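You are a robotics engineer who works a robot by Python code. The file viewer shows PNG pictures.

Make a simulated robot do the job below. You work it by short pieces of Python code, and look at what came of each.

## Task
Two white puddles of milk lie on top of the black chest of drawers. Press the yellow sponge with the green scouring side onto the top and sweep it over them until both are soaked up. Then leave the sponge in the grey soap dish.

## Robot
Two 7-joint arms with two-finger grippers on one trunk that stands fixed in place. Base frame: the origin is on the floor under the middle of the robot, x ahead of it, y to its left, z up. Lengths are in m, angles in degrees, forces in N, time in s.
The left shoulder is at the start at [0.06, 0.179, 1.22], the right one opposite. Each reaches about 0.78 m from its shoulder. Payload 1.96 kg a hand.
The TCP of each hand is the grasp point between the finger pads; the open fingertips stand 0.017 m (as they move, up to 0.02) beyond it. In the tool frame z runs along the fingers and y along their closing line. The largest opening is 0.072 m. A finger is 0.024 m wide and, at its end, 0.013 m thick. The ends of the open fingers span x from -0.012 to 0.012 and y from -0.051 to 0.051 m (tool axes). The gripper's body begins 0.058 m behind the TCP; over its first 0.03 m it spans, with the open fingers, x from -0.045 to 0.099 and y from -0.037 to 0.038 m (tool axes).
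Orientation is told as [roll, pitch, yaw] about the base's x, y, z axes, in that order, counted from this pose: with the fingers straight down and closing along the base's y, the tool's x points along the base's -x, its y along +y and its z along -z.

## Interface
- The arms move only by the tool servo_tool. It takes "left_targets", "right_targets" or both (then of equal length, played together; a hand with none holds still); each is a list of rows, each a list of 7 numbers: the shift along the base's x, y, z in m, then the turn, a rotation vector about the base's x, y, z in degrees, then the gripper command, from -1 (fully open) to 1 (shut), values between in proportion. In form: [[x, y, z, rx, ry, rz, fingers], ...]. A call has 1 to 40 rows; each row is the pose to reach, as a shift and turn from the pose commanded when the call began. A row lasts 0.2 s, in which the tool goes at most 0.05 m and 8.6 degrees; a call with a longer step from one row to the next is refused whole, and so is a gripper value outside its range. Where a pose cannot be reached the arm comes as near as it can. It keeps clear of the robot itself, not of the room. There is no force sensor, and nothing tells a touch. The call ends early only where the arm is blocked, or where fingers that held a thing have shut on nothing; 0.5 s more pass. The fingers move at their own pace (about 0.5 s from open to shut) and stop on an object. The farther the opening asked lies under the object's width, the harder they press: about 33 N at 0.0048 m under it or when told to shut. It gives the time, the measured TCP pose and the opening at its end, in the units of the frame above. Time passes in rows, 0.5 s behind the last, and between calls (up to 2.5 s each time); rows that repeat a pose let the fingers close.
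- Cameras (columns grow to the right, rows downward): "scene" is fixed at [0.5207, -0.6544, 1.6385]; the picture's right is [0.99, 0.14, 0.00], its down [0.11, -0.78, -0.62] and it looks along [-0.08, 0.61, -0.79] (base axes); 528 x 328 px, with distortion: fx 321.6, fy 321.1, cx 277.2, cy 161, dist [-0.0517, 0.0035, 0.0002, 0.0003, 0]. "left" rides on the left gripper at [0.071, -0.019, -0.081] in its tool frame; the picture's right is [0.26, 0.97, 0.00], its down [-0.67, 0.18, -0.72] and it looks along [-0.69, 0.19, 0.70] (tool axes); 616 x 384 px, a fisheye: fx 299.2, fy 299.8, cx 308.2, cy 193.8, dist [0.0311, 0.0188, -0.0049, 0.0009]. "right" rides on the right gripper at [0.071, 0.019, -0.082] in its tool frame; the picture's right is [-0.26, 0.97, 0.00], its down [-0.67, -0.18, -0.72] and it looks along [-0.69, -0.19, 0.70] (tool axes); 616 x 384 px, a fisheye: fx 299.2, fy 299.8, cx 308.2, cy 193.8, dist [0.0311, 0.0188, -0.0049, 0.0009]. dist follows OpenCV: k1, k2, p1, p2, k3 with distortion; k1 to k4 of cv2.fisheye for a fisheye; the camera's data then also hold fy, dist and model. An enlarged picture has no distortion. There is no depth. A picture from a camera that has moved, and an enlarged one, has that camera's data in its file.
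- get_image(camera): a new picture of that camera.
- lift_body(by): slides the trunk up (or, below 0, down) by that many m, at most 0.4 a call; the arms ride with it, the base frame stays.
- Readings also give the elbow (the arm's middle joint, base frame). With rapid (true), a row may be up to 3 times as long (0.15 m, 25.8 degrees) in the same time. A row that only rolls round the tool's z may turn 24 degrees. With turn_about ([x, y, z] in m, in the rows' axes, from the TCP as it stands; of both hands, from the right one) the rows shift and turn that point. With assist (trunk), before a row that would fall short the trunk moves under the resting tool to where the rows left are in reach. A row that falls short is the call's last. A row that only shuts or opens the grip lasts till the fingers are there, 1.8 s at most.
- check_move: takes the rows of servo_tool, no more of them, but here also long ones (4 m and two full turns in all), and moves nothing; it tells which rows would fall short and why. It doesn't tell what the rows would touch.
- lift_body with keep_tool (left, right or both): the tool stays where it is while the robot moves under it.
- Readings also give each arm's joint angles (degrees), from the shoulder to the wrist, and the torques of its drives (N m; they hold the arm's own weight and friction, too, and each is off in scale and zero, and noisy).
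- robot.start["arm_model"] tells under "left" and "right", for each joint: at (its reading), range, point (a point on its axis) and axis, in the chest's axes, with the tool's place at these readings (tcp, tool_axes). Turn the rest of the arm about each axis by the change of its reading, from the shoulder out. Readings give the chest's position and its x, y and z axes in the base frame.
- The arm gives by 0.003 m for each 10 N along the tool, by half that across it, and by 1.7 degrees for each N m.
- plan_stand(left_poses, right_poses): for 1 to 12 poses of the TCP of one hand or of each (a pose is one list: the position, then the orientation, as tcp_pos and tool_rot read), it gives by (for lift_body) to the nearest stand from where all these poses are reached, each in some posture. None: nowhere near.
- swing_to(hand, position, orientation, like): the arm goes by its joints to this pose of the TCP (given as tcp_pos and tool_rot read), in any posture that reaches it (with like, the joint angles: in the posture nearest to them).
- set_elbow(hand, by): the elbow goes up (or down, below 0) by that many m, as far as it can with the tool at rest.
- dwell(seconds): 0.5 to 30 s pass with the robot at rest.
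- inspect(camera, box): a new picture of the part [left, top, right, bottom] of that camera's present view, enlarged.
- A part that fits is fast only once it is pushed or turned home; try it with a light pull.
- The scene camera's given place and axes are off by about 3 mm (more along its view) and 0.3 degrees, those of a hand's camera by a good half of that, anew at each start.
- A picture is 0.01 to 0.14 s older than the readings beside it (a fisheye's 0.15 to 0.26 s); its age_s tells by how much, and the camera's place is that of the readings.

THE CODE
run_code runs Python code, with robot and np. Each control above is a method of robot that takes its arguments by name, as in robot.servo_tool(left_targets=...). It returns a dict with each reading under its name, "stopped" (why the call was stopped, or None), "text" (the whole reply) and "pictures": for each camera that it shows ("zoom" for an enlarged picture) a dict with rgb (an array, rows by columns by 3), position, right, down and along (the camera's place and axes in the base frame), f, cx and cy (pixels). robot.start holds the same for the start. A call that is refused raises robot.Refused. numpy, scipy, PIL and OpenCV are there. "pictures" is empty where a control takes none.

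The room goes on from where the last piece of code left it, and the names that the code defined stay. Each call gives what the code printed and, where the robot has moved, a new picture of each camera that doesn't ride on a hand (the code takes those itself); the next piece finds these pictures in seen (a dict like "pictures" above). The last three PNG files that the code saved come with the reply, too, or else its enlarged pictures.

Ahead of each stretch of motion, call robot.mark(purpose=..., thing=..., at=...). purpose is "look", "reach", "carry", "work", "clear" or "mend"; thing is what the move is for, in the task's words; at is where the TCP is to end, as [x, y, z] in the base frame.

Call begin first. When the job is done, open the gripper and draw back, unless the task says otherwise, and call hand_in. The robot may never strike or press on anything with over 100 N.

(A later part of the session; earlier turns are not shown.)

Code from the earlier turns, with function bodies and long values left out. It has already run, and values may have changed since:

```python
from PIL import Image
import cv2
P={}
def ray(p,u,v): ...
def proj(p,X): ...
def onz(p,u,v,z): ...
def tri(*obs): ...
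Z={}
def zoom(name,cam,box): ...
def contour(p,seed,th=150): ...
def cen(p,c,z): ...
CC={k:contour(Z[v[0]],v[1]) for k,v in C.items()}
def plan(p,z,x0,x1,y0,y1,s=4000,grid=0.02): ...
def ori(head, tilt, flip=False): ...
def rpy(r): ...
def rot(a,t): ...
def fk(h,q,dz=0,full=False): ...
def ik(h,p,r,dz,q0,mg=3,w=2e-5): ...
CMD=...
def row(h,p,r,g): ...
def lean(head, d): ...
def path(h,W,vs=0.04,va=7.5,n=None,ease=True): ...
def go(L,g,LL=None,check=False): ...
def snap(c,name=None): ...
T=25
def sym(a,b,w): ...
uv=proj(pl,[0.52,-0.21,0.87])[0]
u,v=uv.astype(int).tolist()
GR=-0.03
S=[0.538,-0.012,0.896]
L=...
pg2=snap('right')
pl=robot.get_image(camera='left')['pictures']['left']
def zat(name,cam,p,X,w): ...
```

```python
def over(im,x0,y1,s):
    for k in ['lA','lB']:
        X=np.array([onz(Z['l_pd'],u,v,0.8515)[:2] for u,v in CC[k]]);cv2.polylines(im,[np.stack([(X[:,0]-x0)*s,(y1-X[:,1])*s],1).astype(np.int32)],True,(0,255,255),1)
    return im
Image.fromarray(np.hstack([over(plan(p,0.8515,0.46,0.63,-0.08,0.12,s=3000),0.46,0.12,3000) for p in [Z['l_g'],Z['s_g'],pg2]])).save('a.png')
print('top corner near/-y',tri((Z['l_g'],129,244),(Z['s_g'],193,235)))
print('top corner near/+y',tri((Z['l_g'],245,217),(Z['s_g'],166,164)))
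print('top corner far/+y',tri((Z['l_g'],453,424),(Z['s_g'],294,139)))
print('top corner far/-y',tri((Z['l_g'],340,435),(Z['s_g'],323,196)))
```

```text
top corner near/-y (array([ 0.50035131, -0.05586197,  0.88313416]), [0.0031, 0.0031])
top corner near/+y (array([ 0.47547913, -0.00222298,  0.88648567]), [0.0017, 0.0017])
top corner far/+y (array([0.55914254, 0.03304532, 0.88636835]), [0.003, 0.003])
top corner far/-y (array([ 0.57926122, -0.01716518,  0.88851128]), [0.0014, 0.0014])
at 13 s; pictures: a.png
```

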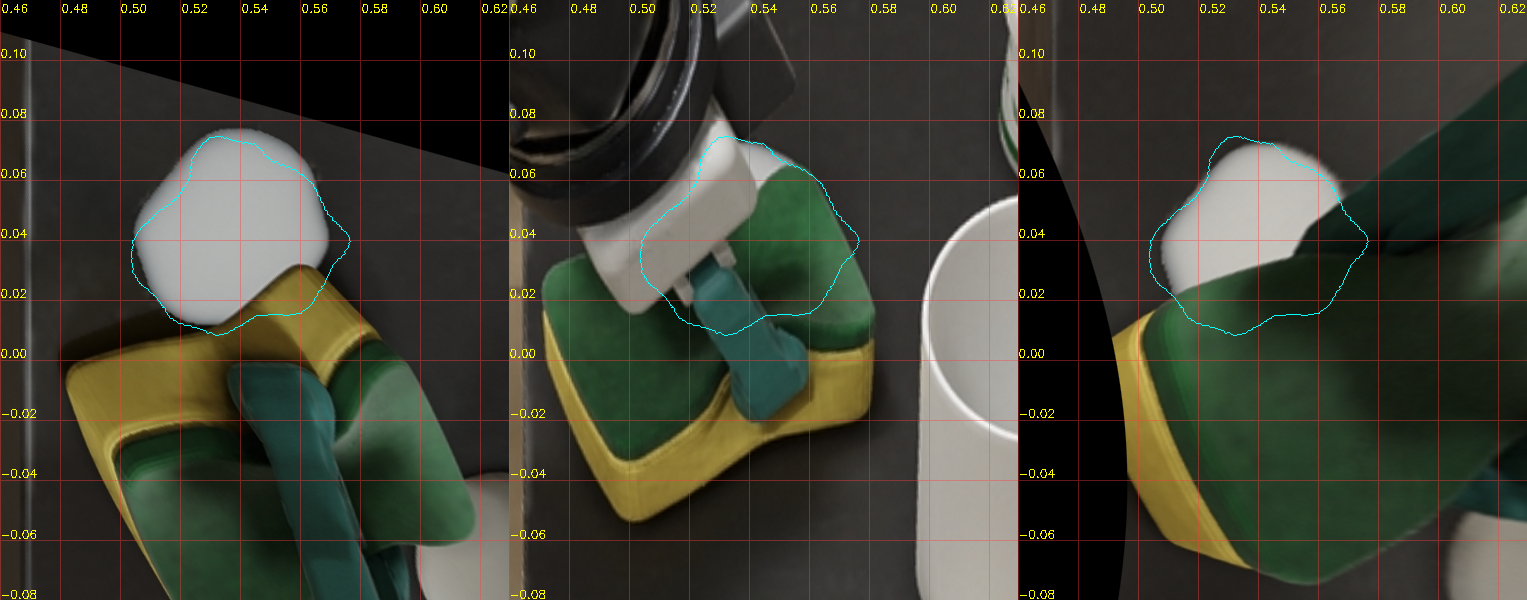

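```python
ZW=0.884
E=[0.544,0.112,ZW]
robot.mark(purpose='work',thing='puddles of milk',at=E)
o=ori(25,T)
L=[(np.array([0.539,-0.012,0.890]),o),(np.array([0.540,-0.009,0.885]),o)]+[(np.array([min(0.544,0.541+0.001*i),y,ZW]),o) for i,y in enumerate(np.linspace(0.0,0.112,11))]
r=go(L,GR)
pg3=snap('right');pl=robot.get_image(camera='left')['pictures']['left']
zat('l_g','left',pl,[0.54,0.08,0.86],65);zat('s_g','scene',P['scene'],[0.54,0.07,0.86],35);
```

```text
clock: 15.9
left_tcp_pos: [0.3179, 0.3817, 1.1386]
left_tool_rot: [-0.1, 0.0, 0.0]
left_width: 0.0719
left_joint angles: [16.0, 4.7, -22.7, 122.4, 2.2, 53.3, -40.0]
left_joint torques: [0.03, -8.47, 0.08, -5.76, 0.04, 0.05, 0.03]
left_elbow: [0.1088, 0.2042, 1.489]
right_tcp_pos: [0.5438, 0.1136, 0.8855]
right_tool_rot: [-0.2, -25.0, 25.2]
right_width: 0.0376
right_joint angles: [-46.3, 72.4, -21.6, 72.1, 46.8, 17.3, -24.0]
right_joint torques: [-1.61, -15.07, -1.65, -3.93, 0.17, -0.11, 0.03]
right_elbow: [0.2518, 0.0068, 1.2723]
right joints allow a turn about the tool's z of: [210.0, -220.0]
trunk travel left (down, up): [-0.765, 0.225]
chest position: [0.0023, 0.0014, 1.2214]
chest axes: [[1.0, 0.0, -0.0013], [0.0, 1.0, -0.0011], [0.0013, 0.0011, 1.0]]
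cmd [0.544 0.112 0.884] [-0.0, -25.0, 25.0] stopped None
l_g (616, 616, 3) {'position': array([0.2474, 0.3618, 1.2204]), 'right': array([-0.2619,  0.9651,  0.0015]), 'down': array([0.677 , 0.1826, 0.7129]), 'along': array([ 0.6877,  0.1878, -0.7013]), 'f': 729.1, 'cx': 1014.9, 'cy': 553.9, 'age_s': 0.247}
s_g (328, 528, 3) {'position': array([ 0.5207, -0.6544,  1.6385]), 'right': array([0.9905, 0.1373, 0.    ]), 'down': array([ 0.1082, -0.7802, -0.6161]), 'along': array([-0.0846,  0.6103, -0.7877]), 'f': 1501.7, 'cx': 95.9, 'cy': 286.3, 'age_s': 0.03}
at 16 s; pictures: scene, right.png, l_g.png, s_g.png
```

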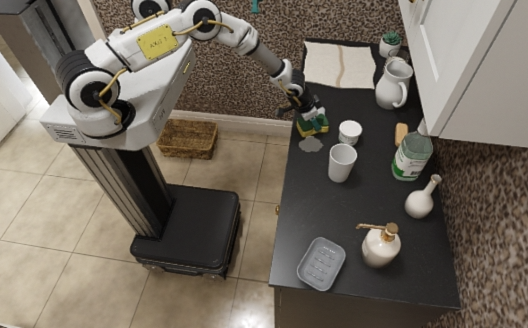

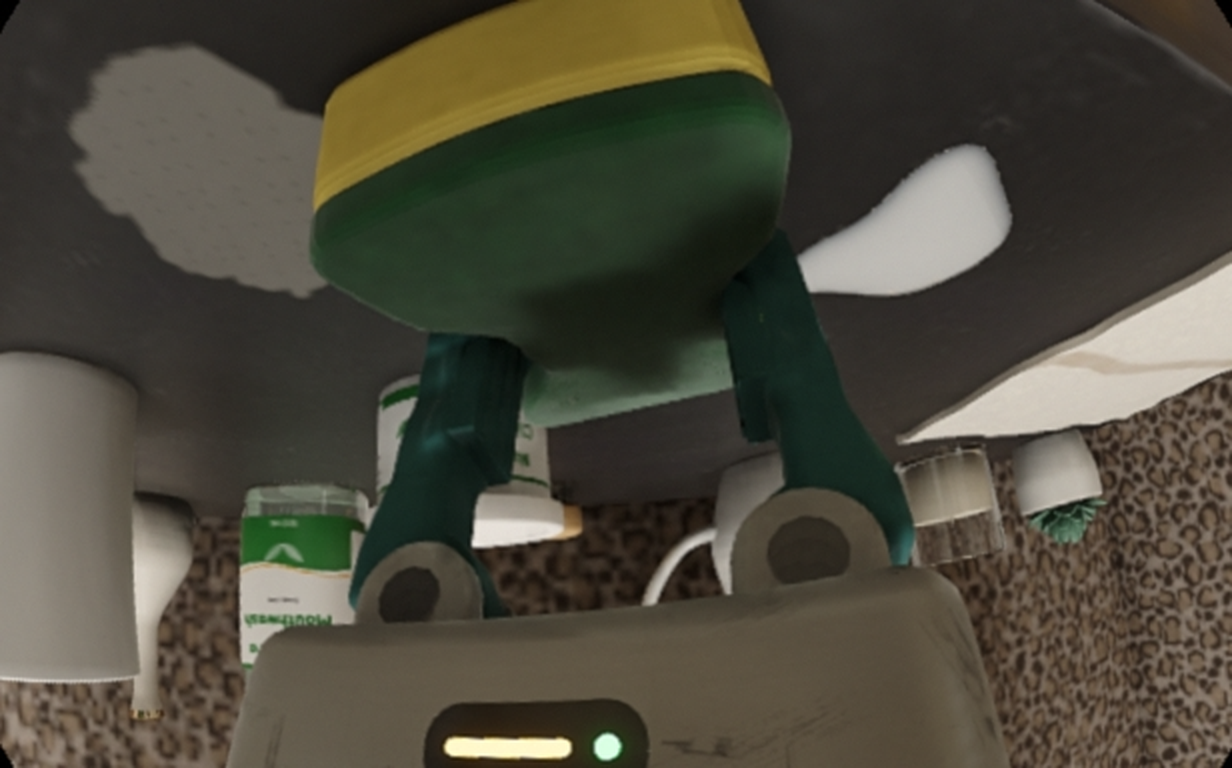

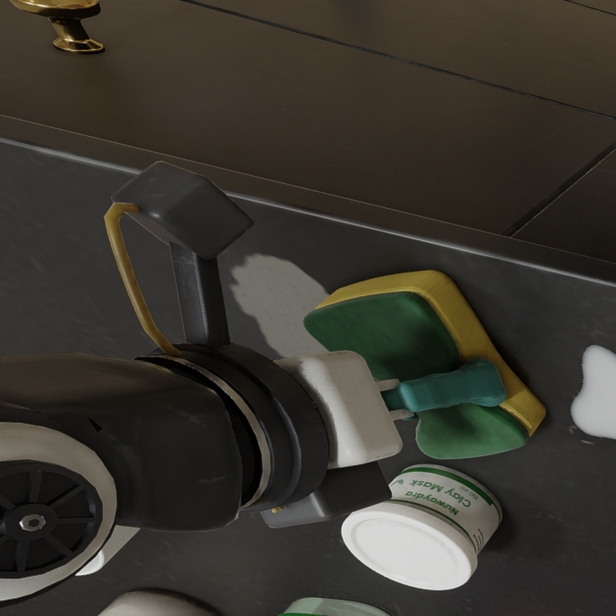

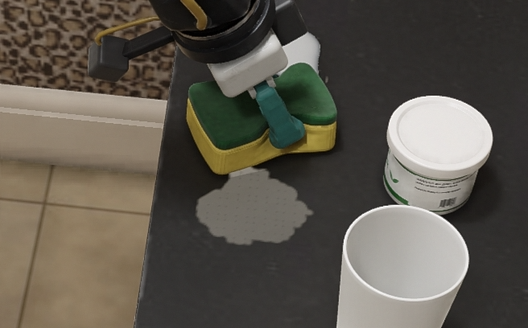

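```python
ZW=0.882
def line(a,b,step=0.012):
    a=np.array(a,float);b=np.array(b,float);n=int(np.ceil(np.linalg.norm(b-a)/step));return [(a+(b-a)*(i+1)/n,o) for i in range(n)]
E=[0.542,-0.012,ZW]
robot.mark(purpose='work',thing='puddles of milk',at=E)
L=line([0.545,0.112,ZW],[0.547,0.232,ZW])+line([0.547,0.232,ZW],[0.546,0.112,ZW])+line([0.546,0.112,ZW],E)
r=go(L,GR)
if r:
    pg3=snap('right');pl=robot.get_image(camera='left')['pictures']['left']
    zat('l_g','left',pl,[0.54,0.11,0.86],70);zat('s_g','scene',P['scene'],[0.54,0.1,0.86],40);
```

```text
clock: 22.9
left_tcp_pos: [0.3183, 0.3822, 1.1387]
left_tool_rot: [-0.2, 0.0, 0.0]
left_width: 0.0719
left_joint angles: [16.1, 4.7, -22.8, 122.3, 2.2, 53.5, -40.2]
left_joint torques: [0.24, -7.73, -0.07, -5.97, 0.05, -0.02, -0.01]
left_elbow: [0.1083, 0.2039, 1.4877]
right_tcp_pos: [0.5389, -0.0109, 0.8839]
right_tool_rot: [-0.1, -25.0, 25.1]
right_width: 0.0376
right_joint angles: [-17.7, 61.8, 0.8, 90.9, 42.5, 3.3, -49.2]
right_joint torques: [-0.08, -12.71, -1.46, -2.77, -0.05, -0.14, -0.01]
right_elbow: [0.3013, -0.1027, 1.3159]
right joints allow a turn about the tool's z of: [250.0, -230.0]
trunk travel left (down, up): [-0.765, 0.225]
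chest position: [0.0019, 0.0008, 1.2187]
chest axes: [[1.0, 0.0, -0.0014], [0.0, 1.0, -0.001], [0.0014, 0.001, 1.0]]
cmd [ 0.542 -0.012  0.882] [-0.0, -25.0, 25.0] stopped None
l_g (616, 616, 3) {'position': array([0.2467, 0.3623, 1.2204]), 'right': array([-2.62e-01,  9.65e-01, -3.00e-04]), 'down': array([0.6747, 0.1833, 0.7149]), 'along': array([ 0.69  ,  0.1871, -0.6991]), 'f': 731.4, 'cx': 953.4, 'cy': 543.4, 'age_s': 0.229}
s_g (328, 528, 3) {'position': array([ 0.5207, -0.6544,  1.6385]), 'right': array([0.9905, 0.1373, 0.    ]), 'down': array([ 0.1082, -0.7802, -0.6161]), 'along': array([-0.0846,  0.6103, -0.7877]), 'f': 1312.0, 'cx': 117.2, 'cy': 295.6, 'age_s': 0.045}
at 23 s; pictures: scene, right.png, l_g.png, s_g.png
```

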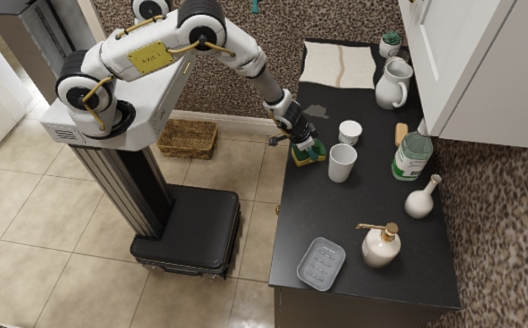

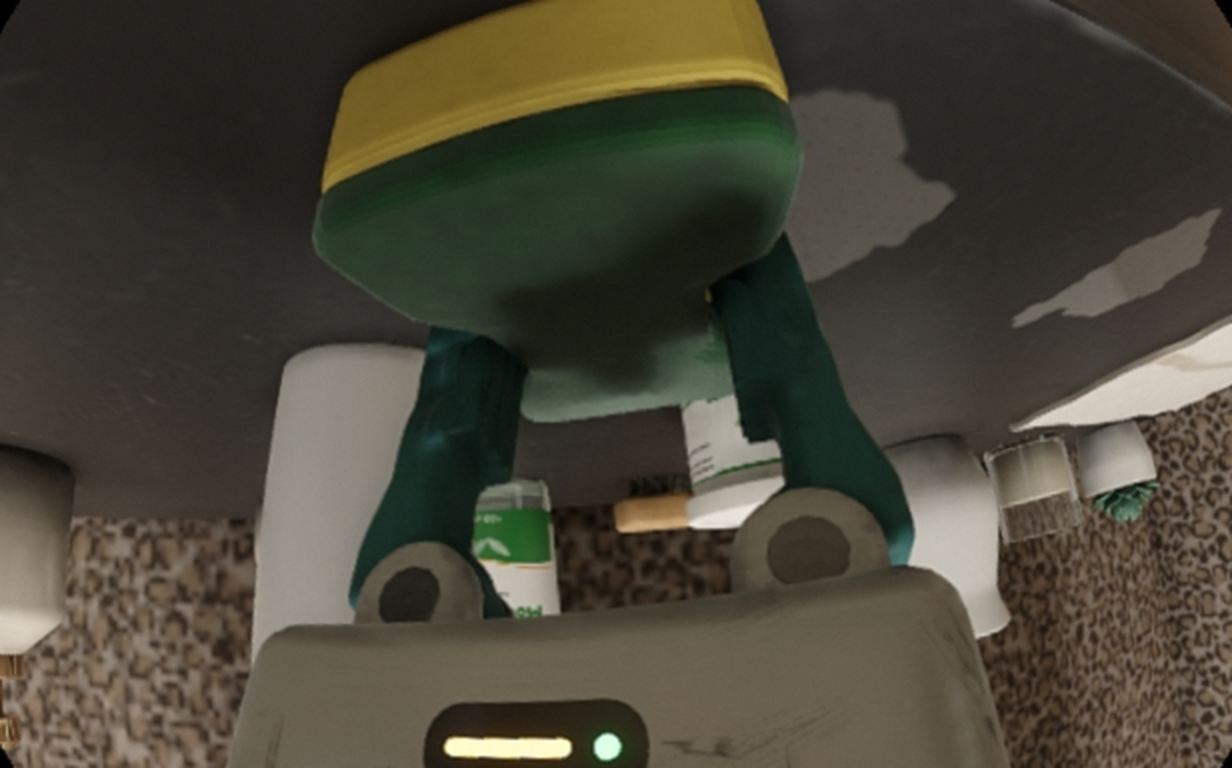

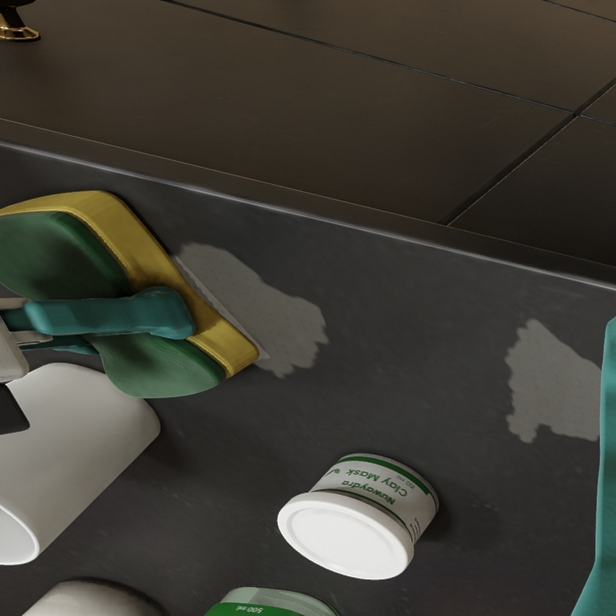

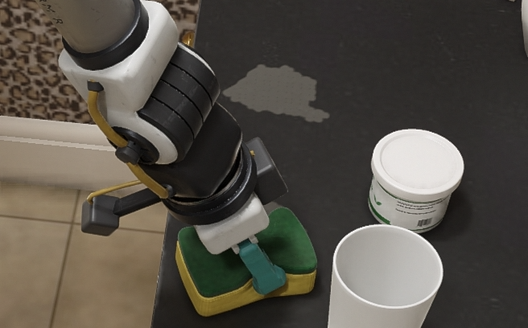

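```python
def gain(im,k=2): return np.clip(im.astype(float)*k,0,255).astype(np.uint8)
Image.fromarray(np.hstack([over(gain(plan(p,0.8515,0.46,0.63,-0.06,0.28,s=2500)),0.46,0.28,2500) for p in [Z['l_g'],Z['s_g'],pg3]])).save('a.png')
for y in [0.24,0.25,0.26,0.27]:
    print(y,robot.check_move(right_targets=[row('right',[0.547,0.15,ZW],o,GR),row('right',[0.547,y,ZW],o,GR)])['text'])
```

```text
0.24 right hand would fall short: row 2 (row 2: the arm is stretched; short by 0.009 m and 0.0 degrees; the last pose is in reach with the trunk moved by -0.05 m; with assist the robot looks for a place from which the rows are in reach)
0.25 right hand would fall short: row 2 (row 2: the arm is stretched; short by 0.019 m and 0.0 degrees; the last pose is in reach with the trunk moved by -0.05 m; with assist the robot looks for a place from which the rows are in reach)
0.26 right hand would fall short: row 2 (row 2: the arm is stretched; short by 0.027 m and 0.0 degrees; the last pose is in reach with the trunk moved by -0.1 m; with assist the robot looks for a place from which the rows are in reach)
0.27 right hand would fall short: row 2 (row 2: the arm is stretched; short by 0.037 m and 0.0 degrees; the last pose is in reach with the trunk moved by -0.15 m; with assist the robot looks for a place from which the rows are in reach)
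at 23 s; pictures: scene, a.png
```

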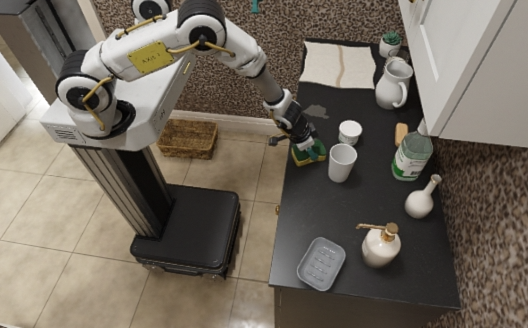

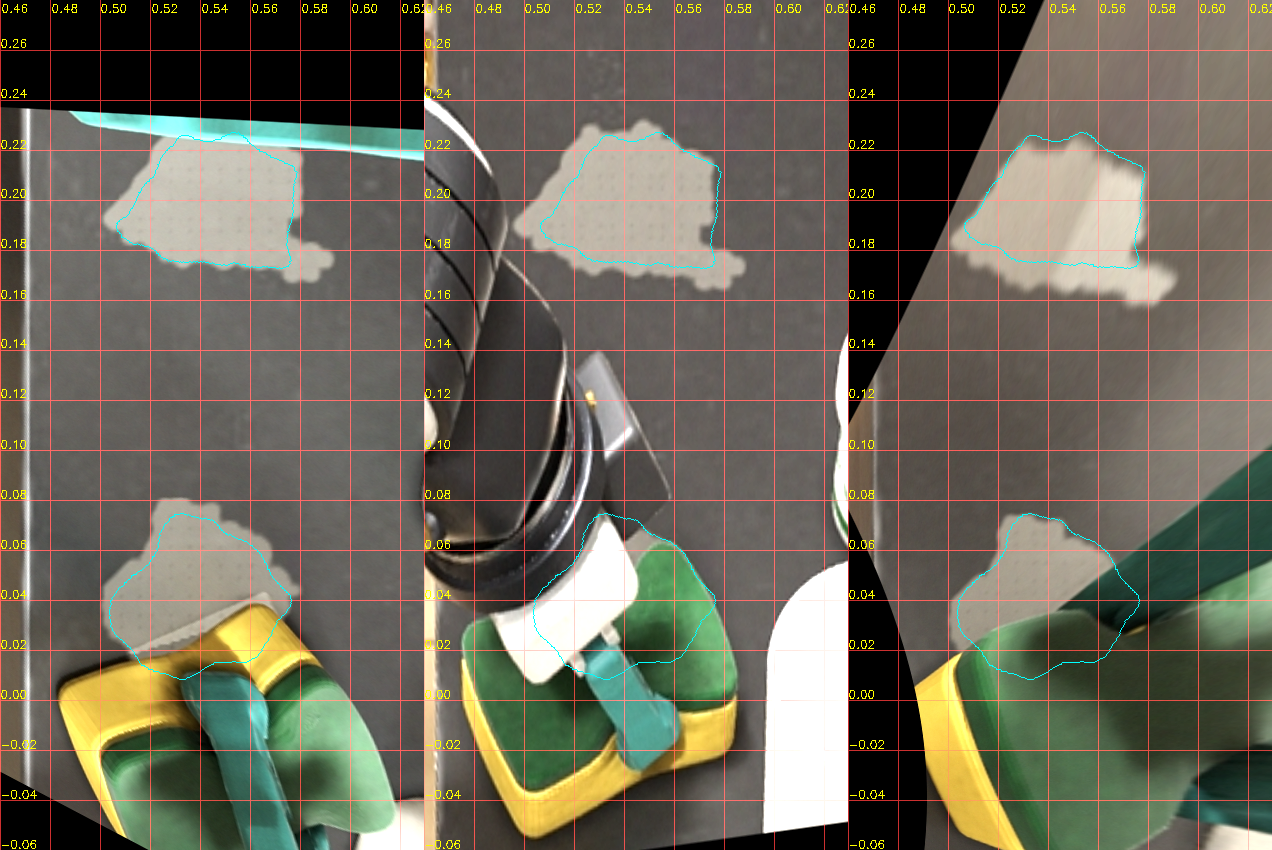

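```python
def poly(pts,step):
    L=[]
    for a,b in zip(pts[:-1],pts[1:]): L+=line([*a,ZW],[*b,ZW],step)
    return L
E=[0.535,-0.03,ZW]
robot.mark(purpose='work',thing='puddles of milk',at=E)
L=poly([(0.542,-0.012),(0.546,0.10),(0.556,0.16),(0.557,0.205),(0.543,0.232),(0.543,0.02),(0.535,-0.03)],0.015)
print(len(L))
r=go(L,GR)
if r:
    pg3=snap('right');pl=robot.get_image(camera='left')['pictures']['left']
    zat('l_g','left',pl,[0.54,0.11,0.86],70);zat('s_g','scene',P['scene'],[0.54,0.1,0.86],40);
```

```text
39
clock: 31.1
left_tcp_pos: [0.3186, 0.3819, 1.1387]
left_tool_rot: [-0.2, 0.0, 0.0]
left_width: 0.0719
left_joint angles: [16.1, 4.5, -22.8, 122.1, 2.1, 53.8, -40.0]
left_joint torques: [0.17, -7.85, -0.1, -5.8, 0.02, 0.01, 0.03]
left_elbow: [0.1064, 0.2055, 1.4868]
right_tcp_pos: [0.536, -0.0258, 0.8841]
right_tool_rot: [-0.1, -25.0, 25.1]
right_width: 0.0376
right_joint angles: [-13.0, 60.4, 4.0, 93.8, 42.9, 1.5, -53.6]
right_joint torques: [0.29, -12.82, -1.38, -3.08, -0.11, -0.16, -0.01]
right_elbow: [0.3063, -0.1203, 1.3217]
right joints allow a turn about the tool's z of: [260.0, -320.0]
trunk travel left (down, up): [-0.765, 0.225]
chest position: [0.0014, 0.0015, 1.2177]
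chest axes: [[1.0, 0.0, -0.0014], [0.0, 1.0, -0.0009], [0.0014, 0.0009, 1.0]]
cmd [ 0.535 -0.03   0.882] [-0.0, -25.0, 25.0] stopped None
l_g (616, 616, 3) {'position': array([0.247 , 0.362 , 1.2204]), 'right': array([-2.619e-01,  9.650e-01, -2.000e-04]), 'down': array([0.6748, 0.1833, 0.7149]), 'along': array([ 0.69  ,  0.1871, -0.6992]), 'f': 731.4, 'cx': 953.4, 'cy': 543.4, 'age_s': 0.23}
s_g (328, 528, 3) {'position': array([ 0.5207, -0.6544,  1.6385]), 'right': array([0.9905, 0.1373, 0.    ]), 'down': array([ 0.1082, -0.7802, -0.6161]), 'along': array([-0.0846,  0.6103, -0.7877]), 'f': 1312.0, 'cx': 117.2, 'cy': 295.6, 'age_s': 0.046}
at 31 s; pictures: scene, right.png, l_g.png, s_g.png
```

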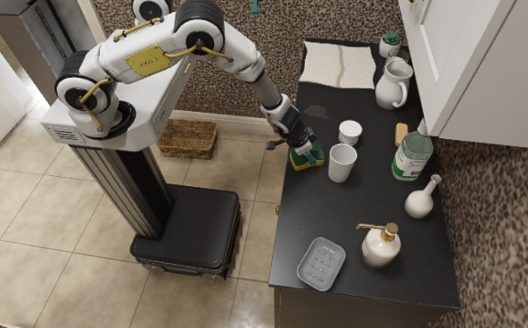

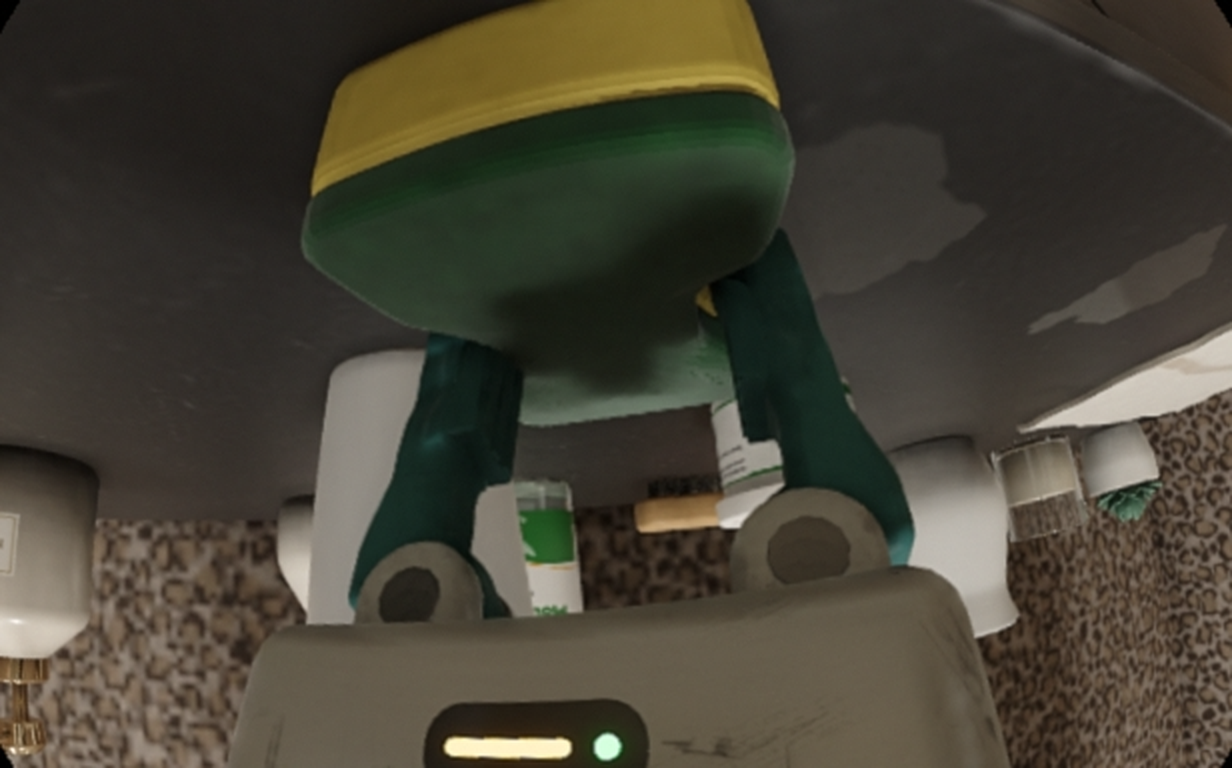

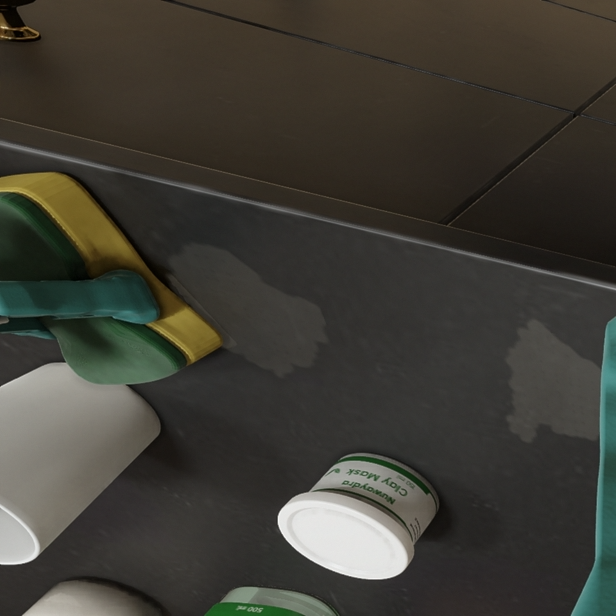

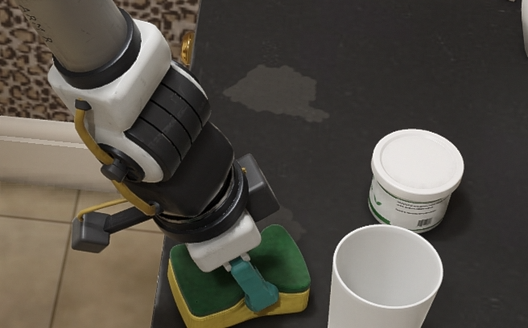

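```python
def val(p,x,y):
    u,v=proj(p,[x,y,0.8515])[0].round().astype(int);return p['rgb'][v-4:v+5,u-4:u+5].mean().round(1)
def con():
    p=Z['l_g'];print('A',val(p,0.535,0.06),val(p,0.535,0.10),'B',val(p,0.545,0.195),val(p,0.545,0.15))
con()
r=robot.dwell(seconds=3);print(r['clock'])
zat('l_g','left',pl,[0.54,0.11,0.86],70);con()
```

```text
A 59.1 48.7 B 69.7 54.3
34.1
l_g (616, 616, 3) {'position': array([0.2469, 0.3623, 1.2203]), 'right': array([-2.619e-01,  9.650e-01, -3.000e-04]), 'down': array([0.6747, 0.1833, 0.7149]), 'along': array([ 0.6901,  0.1871, -0.6991]), 'f': 731.4, 'cx': 953.4, 'cy': 543.4, 'age_s': 0.236}
A 54.1 50.3 B 66.1 55.6
at 34 s; pictures: scene, l_g.png
```

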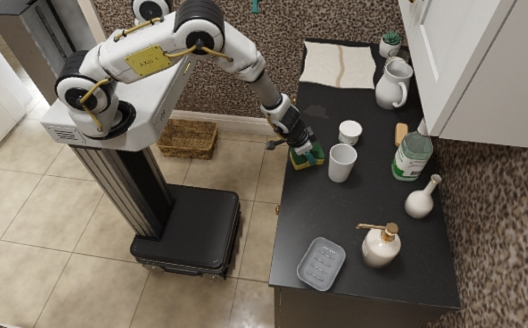

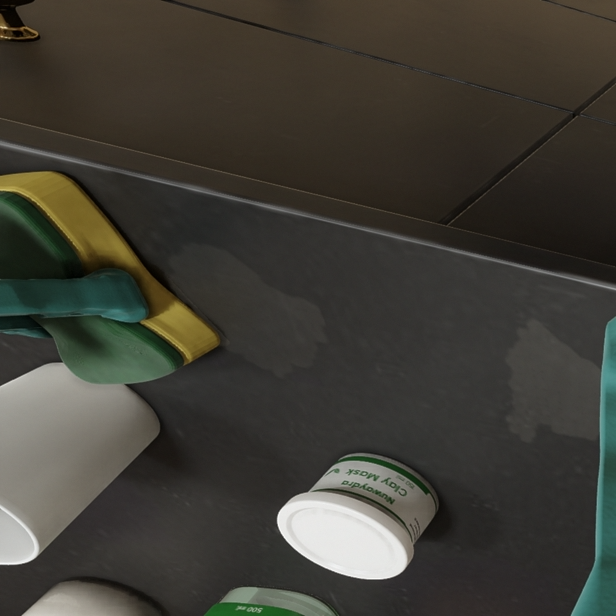

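```python
oD=lean(66.5,4.5)*ori(66.5,T-1)
H=[0.592,-0.352,0.928]
L=path('right',[([0.53,-0.035,0.90],ori(25,T)),([0.508,-0.085,0.926],ori(38,T)),([0.51,-0.22,0.937],ori(62,T)),([0.54,-0.325,0.937],lean(66.5,2.5)*ori(66.5,T)),(H,oD)])
print(robot.check_move(right_targets=[row('right',p,q,GR) for p,q in L+[([0.594,-0.353,0.897],oD)]])['text'])
robot.mark(purpose='carry',thing='yellow sponge to the grey soap dish',at=[0.592,-0.352,0.897])
r=go(L,GR)
if r:
    ph=snap('right')
    zat('l_g','left',pl,[0.54,0.11,0.86],70);zoom('s_d2','scene',[275,205,395,300]);
```

```text
every row is in reach
clock: 37.1
left_tcp_pos: [0.3186, 0.3811, 1.1392]
left_tool_rot: [-0.1, 0.0, 0.0]
left_width: 0.0719
left_joint angles: [16.1, 4.6, -22.8, 122.4, 2.2, 53.4, -40.2]
left_joint torques: [0.32, -7.66, -0.15, -6.03, 0.08, 0.07, 0.04]
left_elbow: [0.1079, 0.2059, 1.488]
right_tcp_pos: [0.5931, -0.3543, 0.9287]
right_tool_rot: [-4.7, -24.0, 68.3]
right_width: 0.0371
right_joint angles: [33.8, 76.5, 16.7, 50.2, 10.3, 52.9, -103.5]
right_joint torques: [-0.81, -17.83, 1.75, -5.48, 0.37, 0.0, 0.06]
right_elbow: [0.2913, -0.3217, 1.2536]
right joints allow a turn about the tool's z of: [280.0, -80.0]
trunk travel left (down, up): [-0.765, 0.225]
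chest position: [0.0022, -0.0015, 1.22]
chest axes: [[1.0, 0.0, -0.0017], [0.0, 1.0, 0.0002], [0.0017, -0.0002, 1.0]]
cmd [ 0.592 -0.352  0.928] [-4.92, -23.92, 68.5] stopped None
l_g (616, 616, 3) {'position': array([0.2456, 0.3612, 1.2203]), 'right': array([-2.62e-01,  9.65e-01,  5.00e-04]), 'down': array([0.6747, 0.1828, 0.7151]), 'along': array([ 0.69  ,  0.1877, -0.6991]), 'f': 731.4, 'cx': 953.4, 'cy': 543.4, 'age_s': 0.242}
s_d2 (328, 528, 3) {'position': array([ 0.5207, -0.6544,  1.6385]), 'right': array([0.9905, 0.1373, 0.    ]), 'down': array([ 0.1082, -0.7802, -0.6161]), 'along': array([-0.0846,  0.6103, -0.7877]), 'f': 1083.3, 'cx': 66.1, 'cy': -148.5, 'age_s': 0.025}
at 37 s; pictures: scene, right.png, l_g.png, s_d2.png
```

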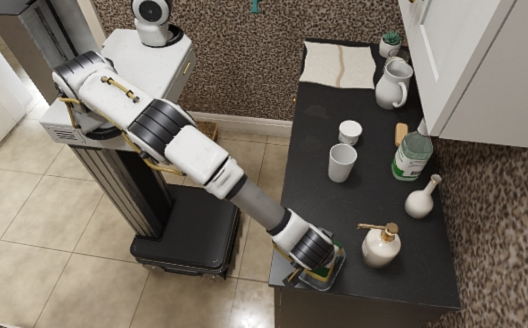

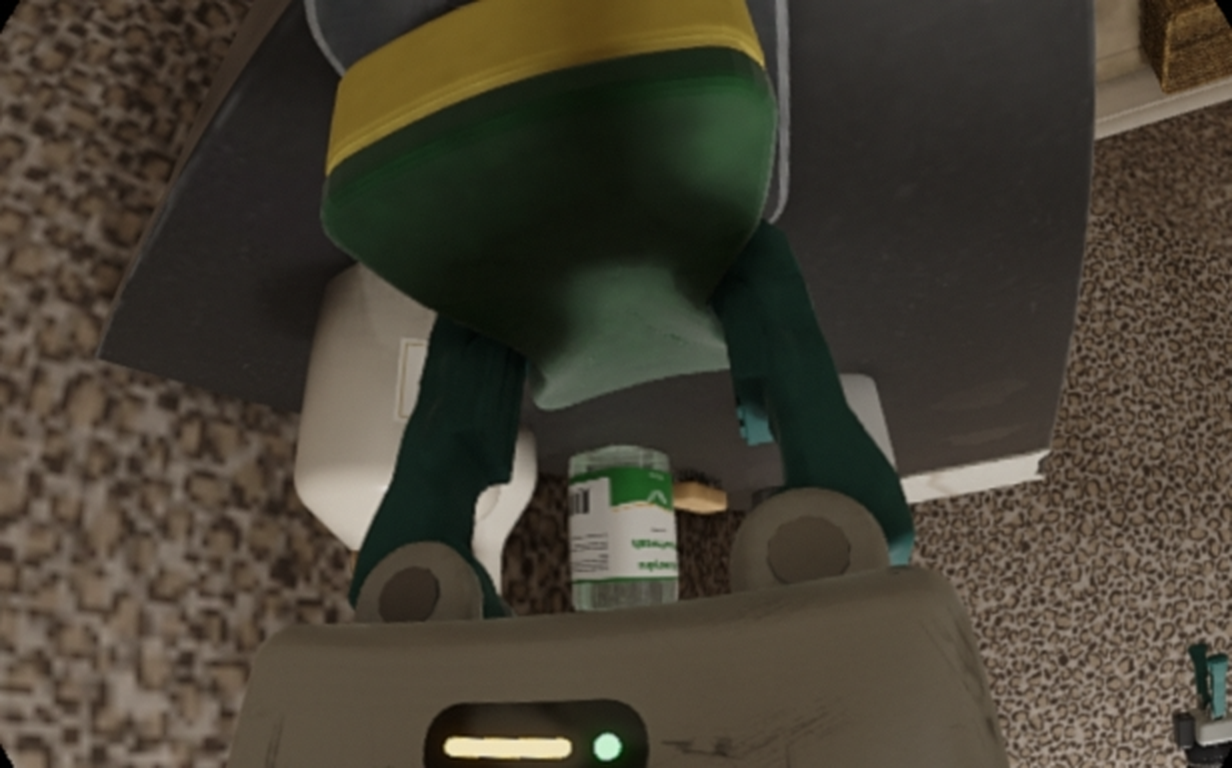

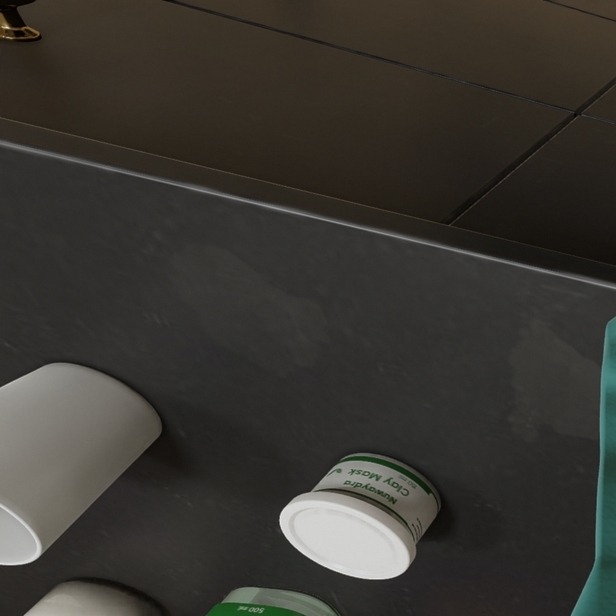

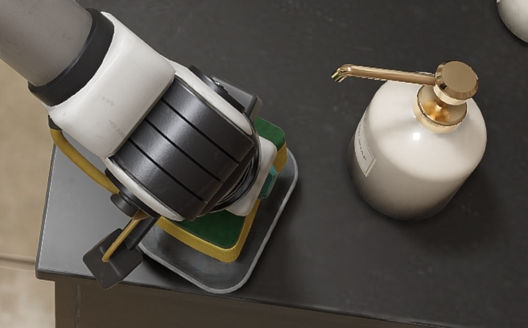

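```python
def rect(im,c,hd,l,w,col,x0=0.51,y1=-0.27,s=3000):
    a=np.radians(hd);u=np.array([np.cos(a),np.sin(a)]);v=np.array([-u[1],u[0]])
    X=np.array([np.array(c)+i*l/2*u+j*w/2*v for i,j in [(1,1),(1,-1),(-1,-1),(-1,1)]])
    cv2.polylines(im,[np.stack([(X[:,0]-x0)*s,(y1-X[:,1])*s],1).astype(np.int32)],True,col,1);return im
ims=[]
for p,z,c in [(Z['s_d2'],0.875,(0.5883,-0.359)),(Z['s_d2'],0.920,(0.5883,-0.359)),(ph,0.875,(0.592,-0.357))]:
    im=plan(p,z,0.51,0.67,-0.44,-0.27,s=3000);rect(im,c,66.5,0.125,0.091,(0,255,255));rect(im,c,66.5,0.096,0.065,(255,0,255));ims.append(im)
Image.fromarray(np.hstack(ims)).save('a.png')
```

```text
at 37 s; pictures: a.png
```

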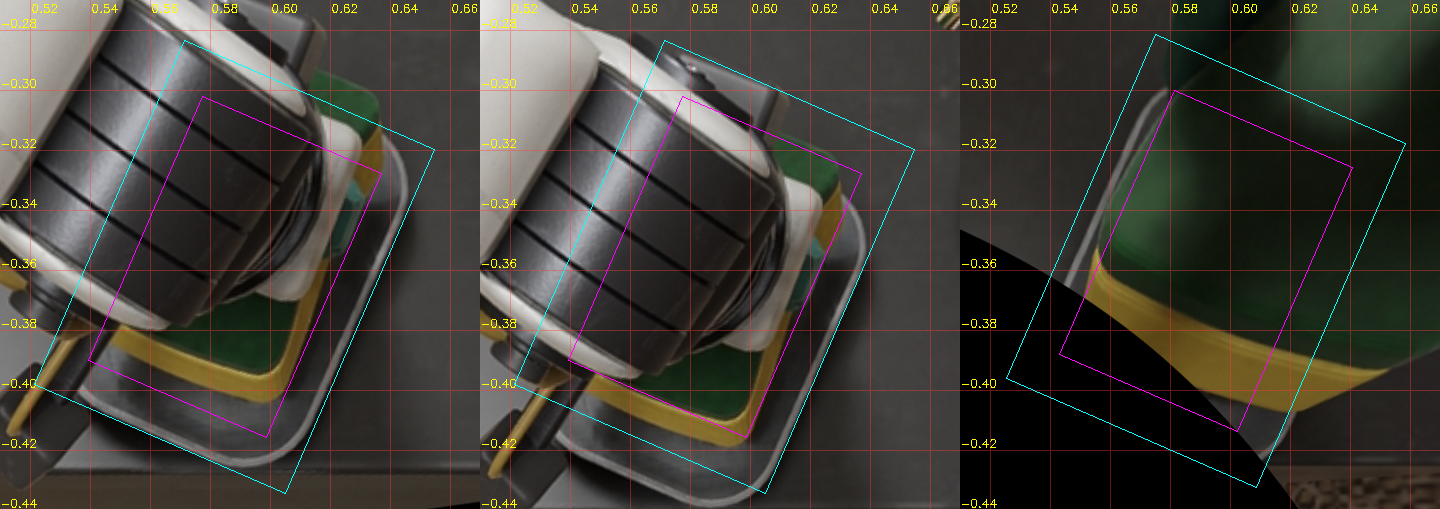

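```python
D=[0.595,-0.353,0.900]
oD2=lean(66.5,4.6)*ori(66,T-1)
L=path('right',[([0.5945,-0.353,0.915],oD2),(D,oD2)],n=5)
r=go(L,GR)
if r: ph=snap('right');zoom('s_d2','scene',[275,205,395,300]);
```

```text
clock: 38.6
left_tcp_pos: [0.3189, 0.3812, 1.139]
left_tool_rot: [-0.1, 0.0, 0.0]
left_width: 0.0719
left_joint angles: [16.1, 4.6, -22.8, 122.3, 2.2, 53.4, -40.2]
left_joint torques: [0.21, -7.56, 0.07, -5.91, 0.05, 0.03, 0.01]
left_elbow: [0.1079, 0.2059, 1.488]
right_tcp_pos: [0.5954, -0.3513, 0.8991]
right_tool_rot: [-5.3, -23.8, 68.0]
right_width: 0.0371
right_joint angles: [33.0, 81.4, 16.6, 46.3, 10.3, 51.2, -103.9]
right_joint torques: [-0.58, -16.42, 1.11, -4.68, 0.16, 0.11, -0.05]
right_elbow: [0.2935, -0.3145, 1.2294]
right joints allow a turn about the tool's z of: [280.0, -80.0]
trunk travel left (down, up): [-0.765, 0.225]
chest position: [0.0022, -0.0014, 1.2201]
chest axes: [[1.0, 0.0, -0.0017], [0.0, 1.0, 0.0001], [0.0017, -0.0001, 1.0]]
cmd [ 0.595 -0.353  0.9  ] [-5.03, -23.96, 68.05] stopped None
s_d2 (328, 528, 3) {'position': array([ 0.5207, -0.6544,  1.6385]), 'right': array([0.9905, 0.1373, 0.    ]), 'down': array([ 0.1082, -0.7802, -0.6161]), 'along': array([-0.0846,  0.6103, -0.7877]), 'f': 1083.3, 'cx': 66.1, 'cy': -148.5, 'age_s': 0.028}
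at 39 s; pictures: scene, right.png, s_d2.png
```

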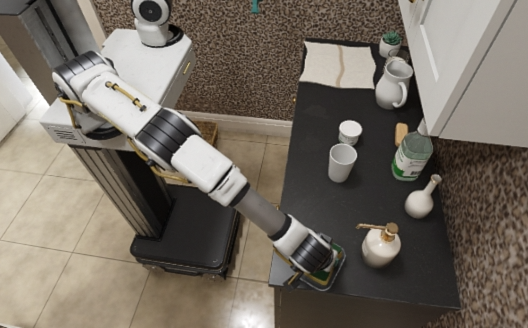

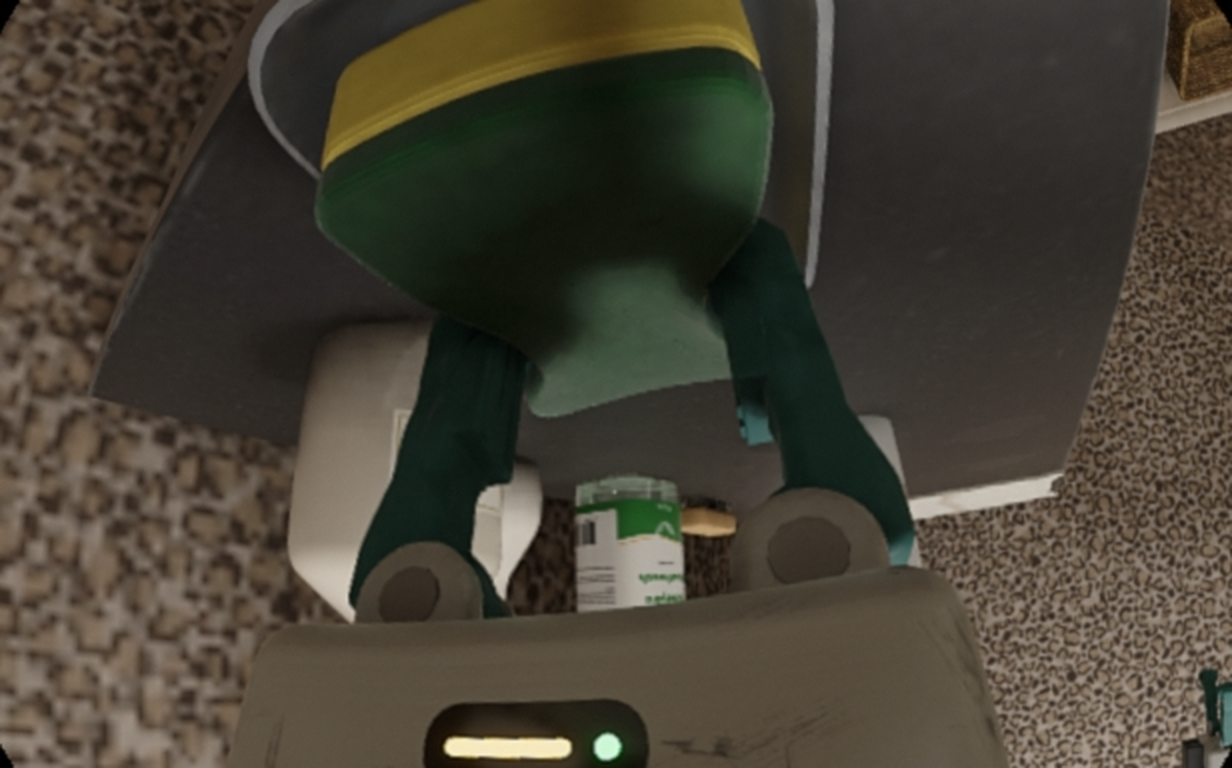

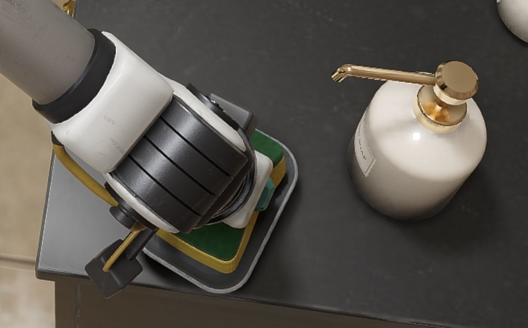

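```python
E=[0.45,-0.34,1.01]
robot.mark(purpose='clear',thing='yellow sponge',at=E)
L=[tuple(CMD['right'])]+path('right',[([0.589,-0.358,0.93],oD2),([0.55,-0.355,0.97],oD2),(E,ori(60,18))])
r=go(L,-1)
if r:
    zoom('s_d2','scene',[275,205,395,300]);zat('s_g','scene',P['scene'],[0.54,0.1,0.86],40);snap('right')
```

```text
clock: 41.3
left_tcp_pos: [0.3191, 0.381, 1.1391]
left_tool_rot: [-0.1, 0.0, 0.0]
left_width: 0.0719
left_joint angles: [16.1, 4.7, -22.8, 122.2, 2.2, 53.6, -40.1]
left_joint torques: [0.11, -8.28, 0.15, -5.78, 0.03, 0.0, 0.01]
left_elbow: [0.1064, 0.2067, 1.4889]
right_tcp_pos: [0.4491, -0.3373, 1.0113]
right_tool_rot: [-0.3, -17.9, 60.2]
right_width: 0.0721
right_joint angles: [42.8, 38.4, 15.0, 103.9, 13.9, 39.4, -101.8]
right_joint torques: [-0.95, -12.33, 0.76, -4.66, 0.1, 0.16, 0.06]
right_elbow: [0.2075, -0.3023, 1.41]
right joints allow a turn about the tool's z of: [300.0, -120.0]
trunk travel left (down, up): [-0.765, 0.225]
chest position: [0.0026, 0.0008, 1.2198]
chest axes: [[1.0, 0.0, -0.0013], [0.0, 1.0, 0.0003], [0.0013, -0.0003, 1.0]]
cmd [ 0.45 -0.34  1.01] [-0.0, -18.0, 60.0] stopped None
s_d2 (328, 528, 3) {'position': array([ 0.5207, -0.6544,  1.6385]), 'right': array([0.9905, 0.1373, 0.    ]), 'down': array([ 0.1082, -0.7802, -0.6161]), 'along': array([-0.0846,  0.6103, -0.7877]), 'f': 1083.3, 'cx': 66.1, 'cy': -148.5, 'age_s': 0.034}
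s_g (328, 528, 3) {'position': array([ 0.5207, -0.6544,  1.6385]), 'right': array([0.9905, 0.1373, 0.    ]), 'down': array([ 0.1082, -0.7802, -0.6161]), 'along': array([-0.0846,  0.6103, -0.7877]), 'f': 1312.0, 'cx': 117.2, 'cy': 295.6, 'age_s': 0.034}
at 41 s; pictures: scene, s_d2.png, s_g.png, right.png
```

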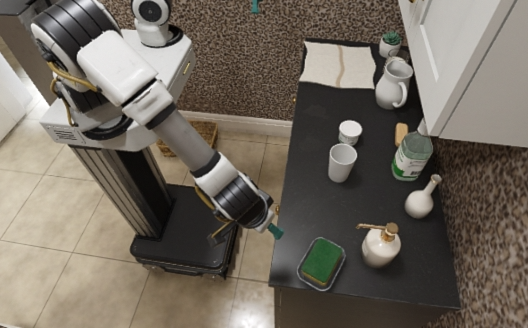

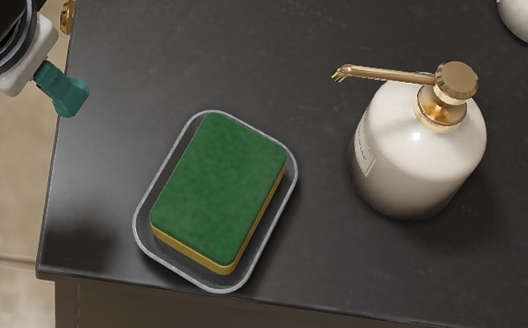

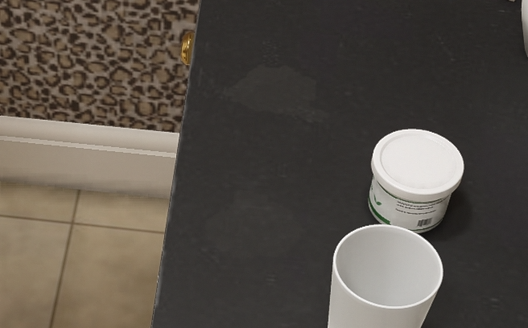

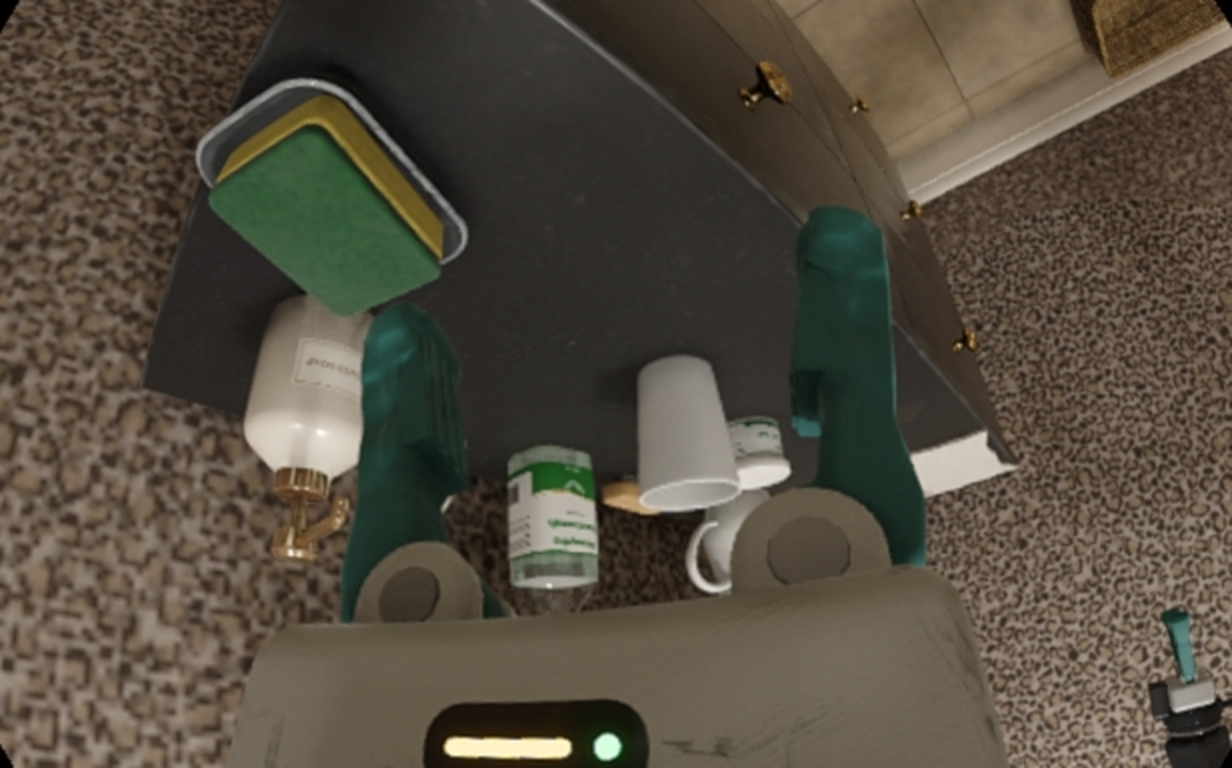

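Request:
hand_in()

```text
Handed in.
```

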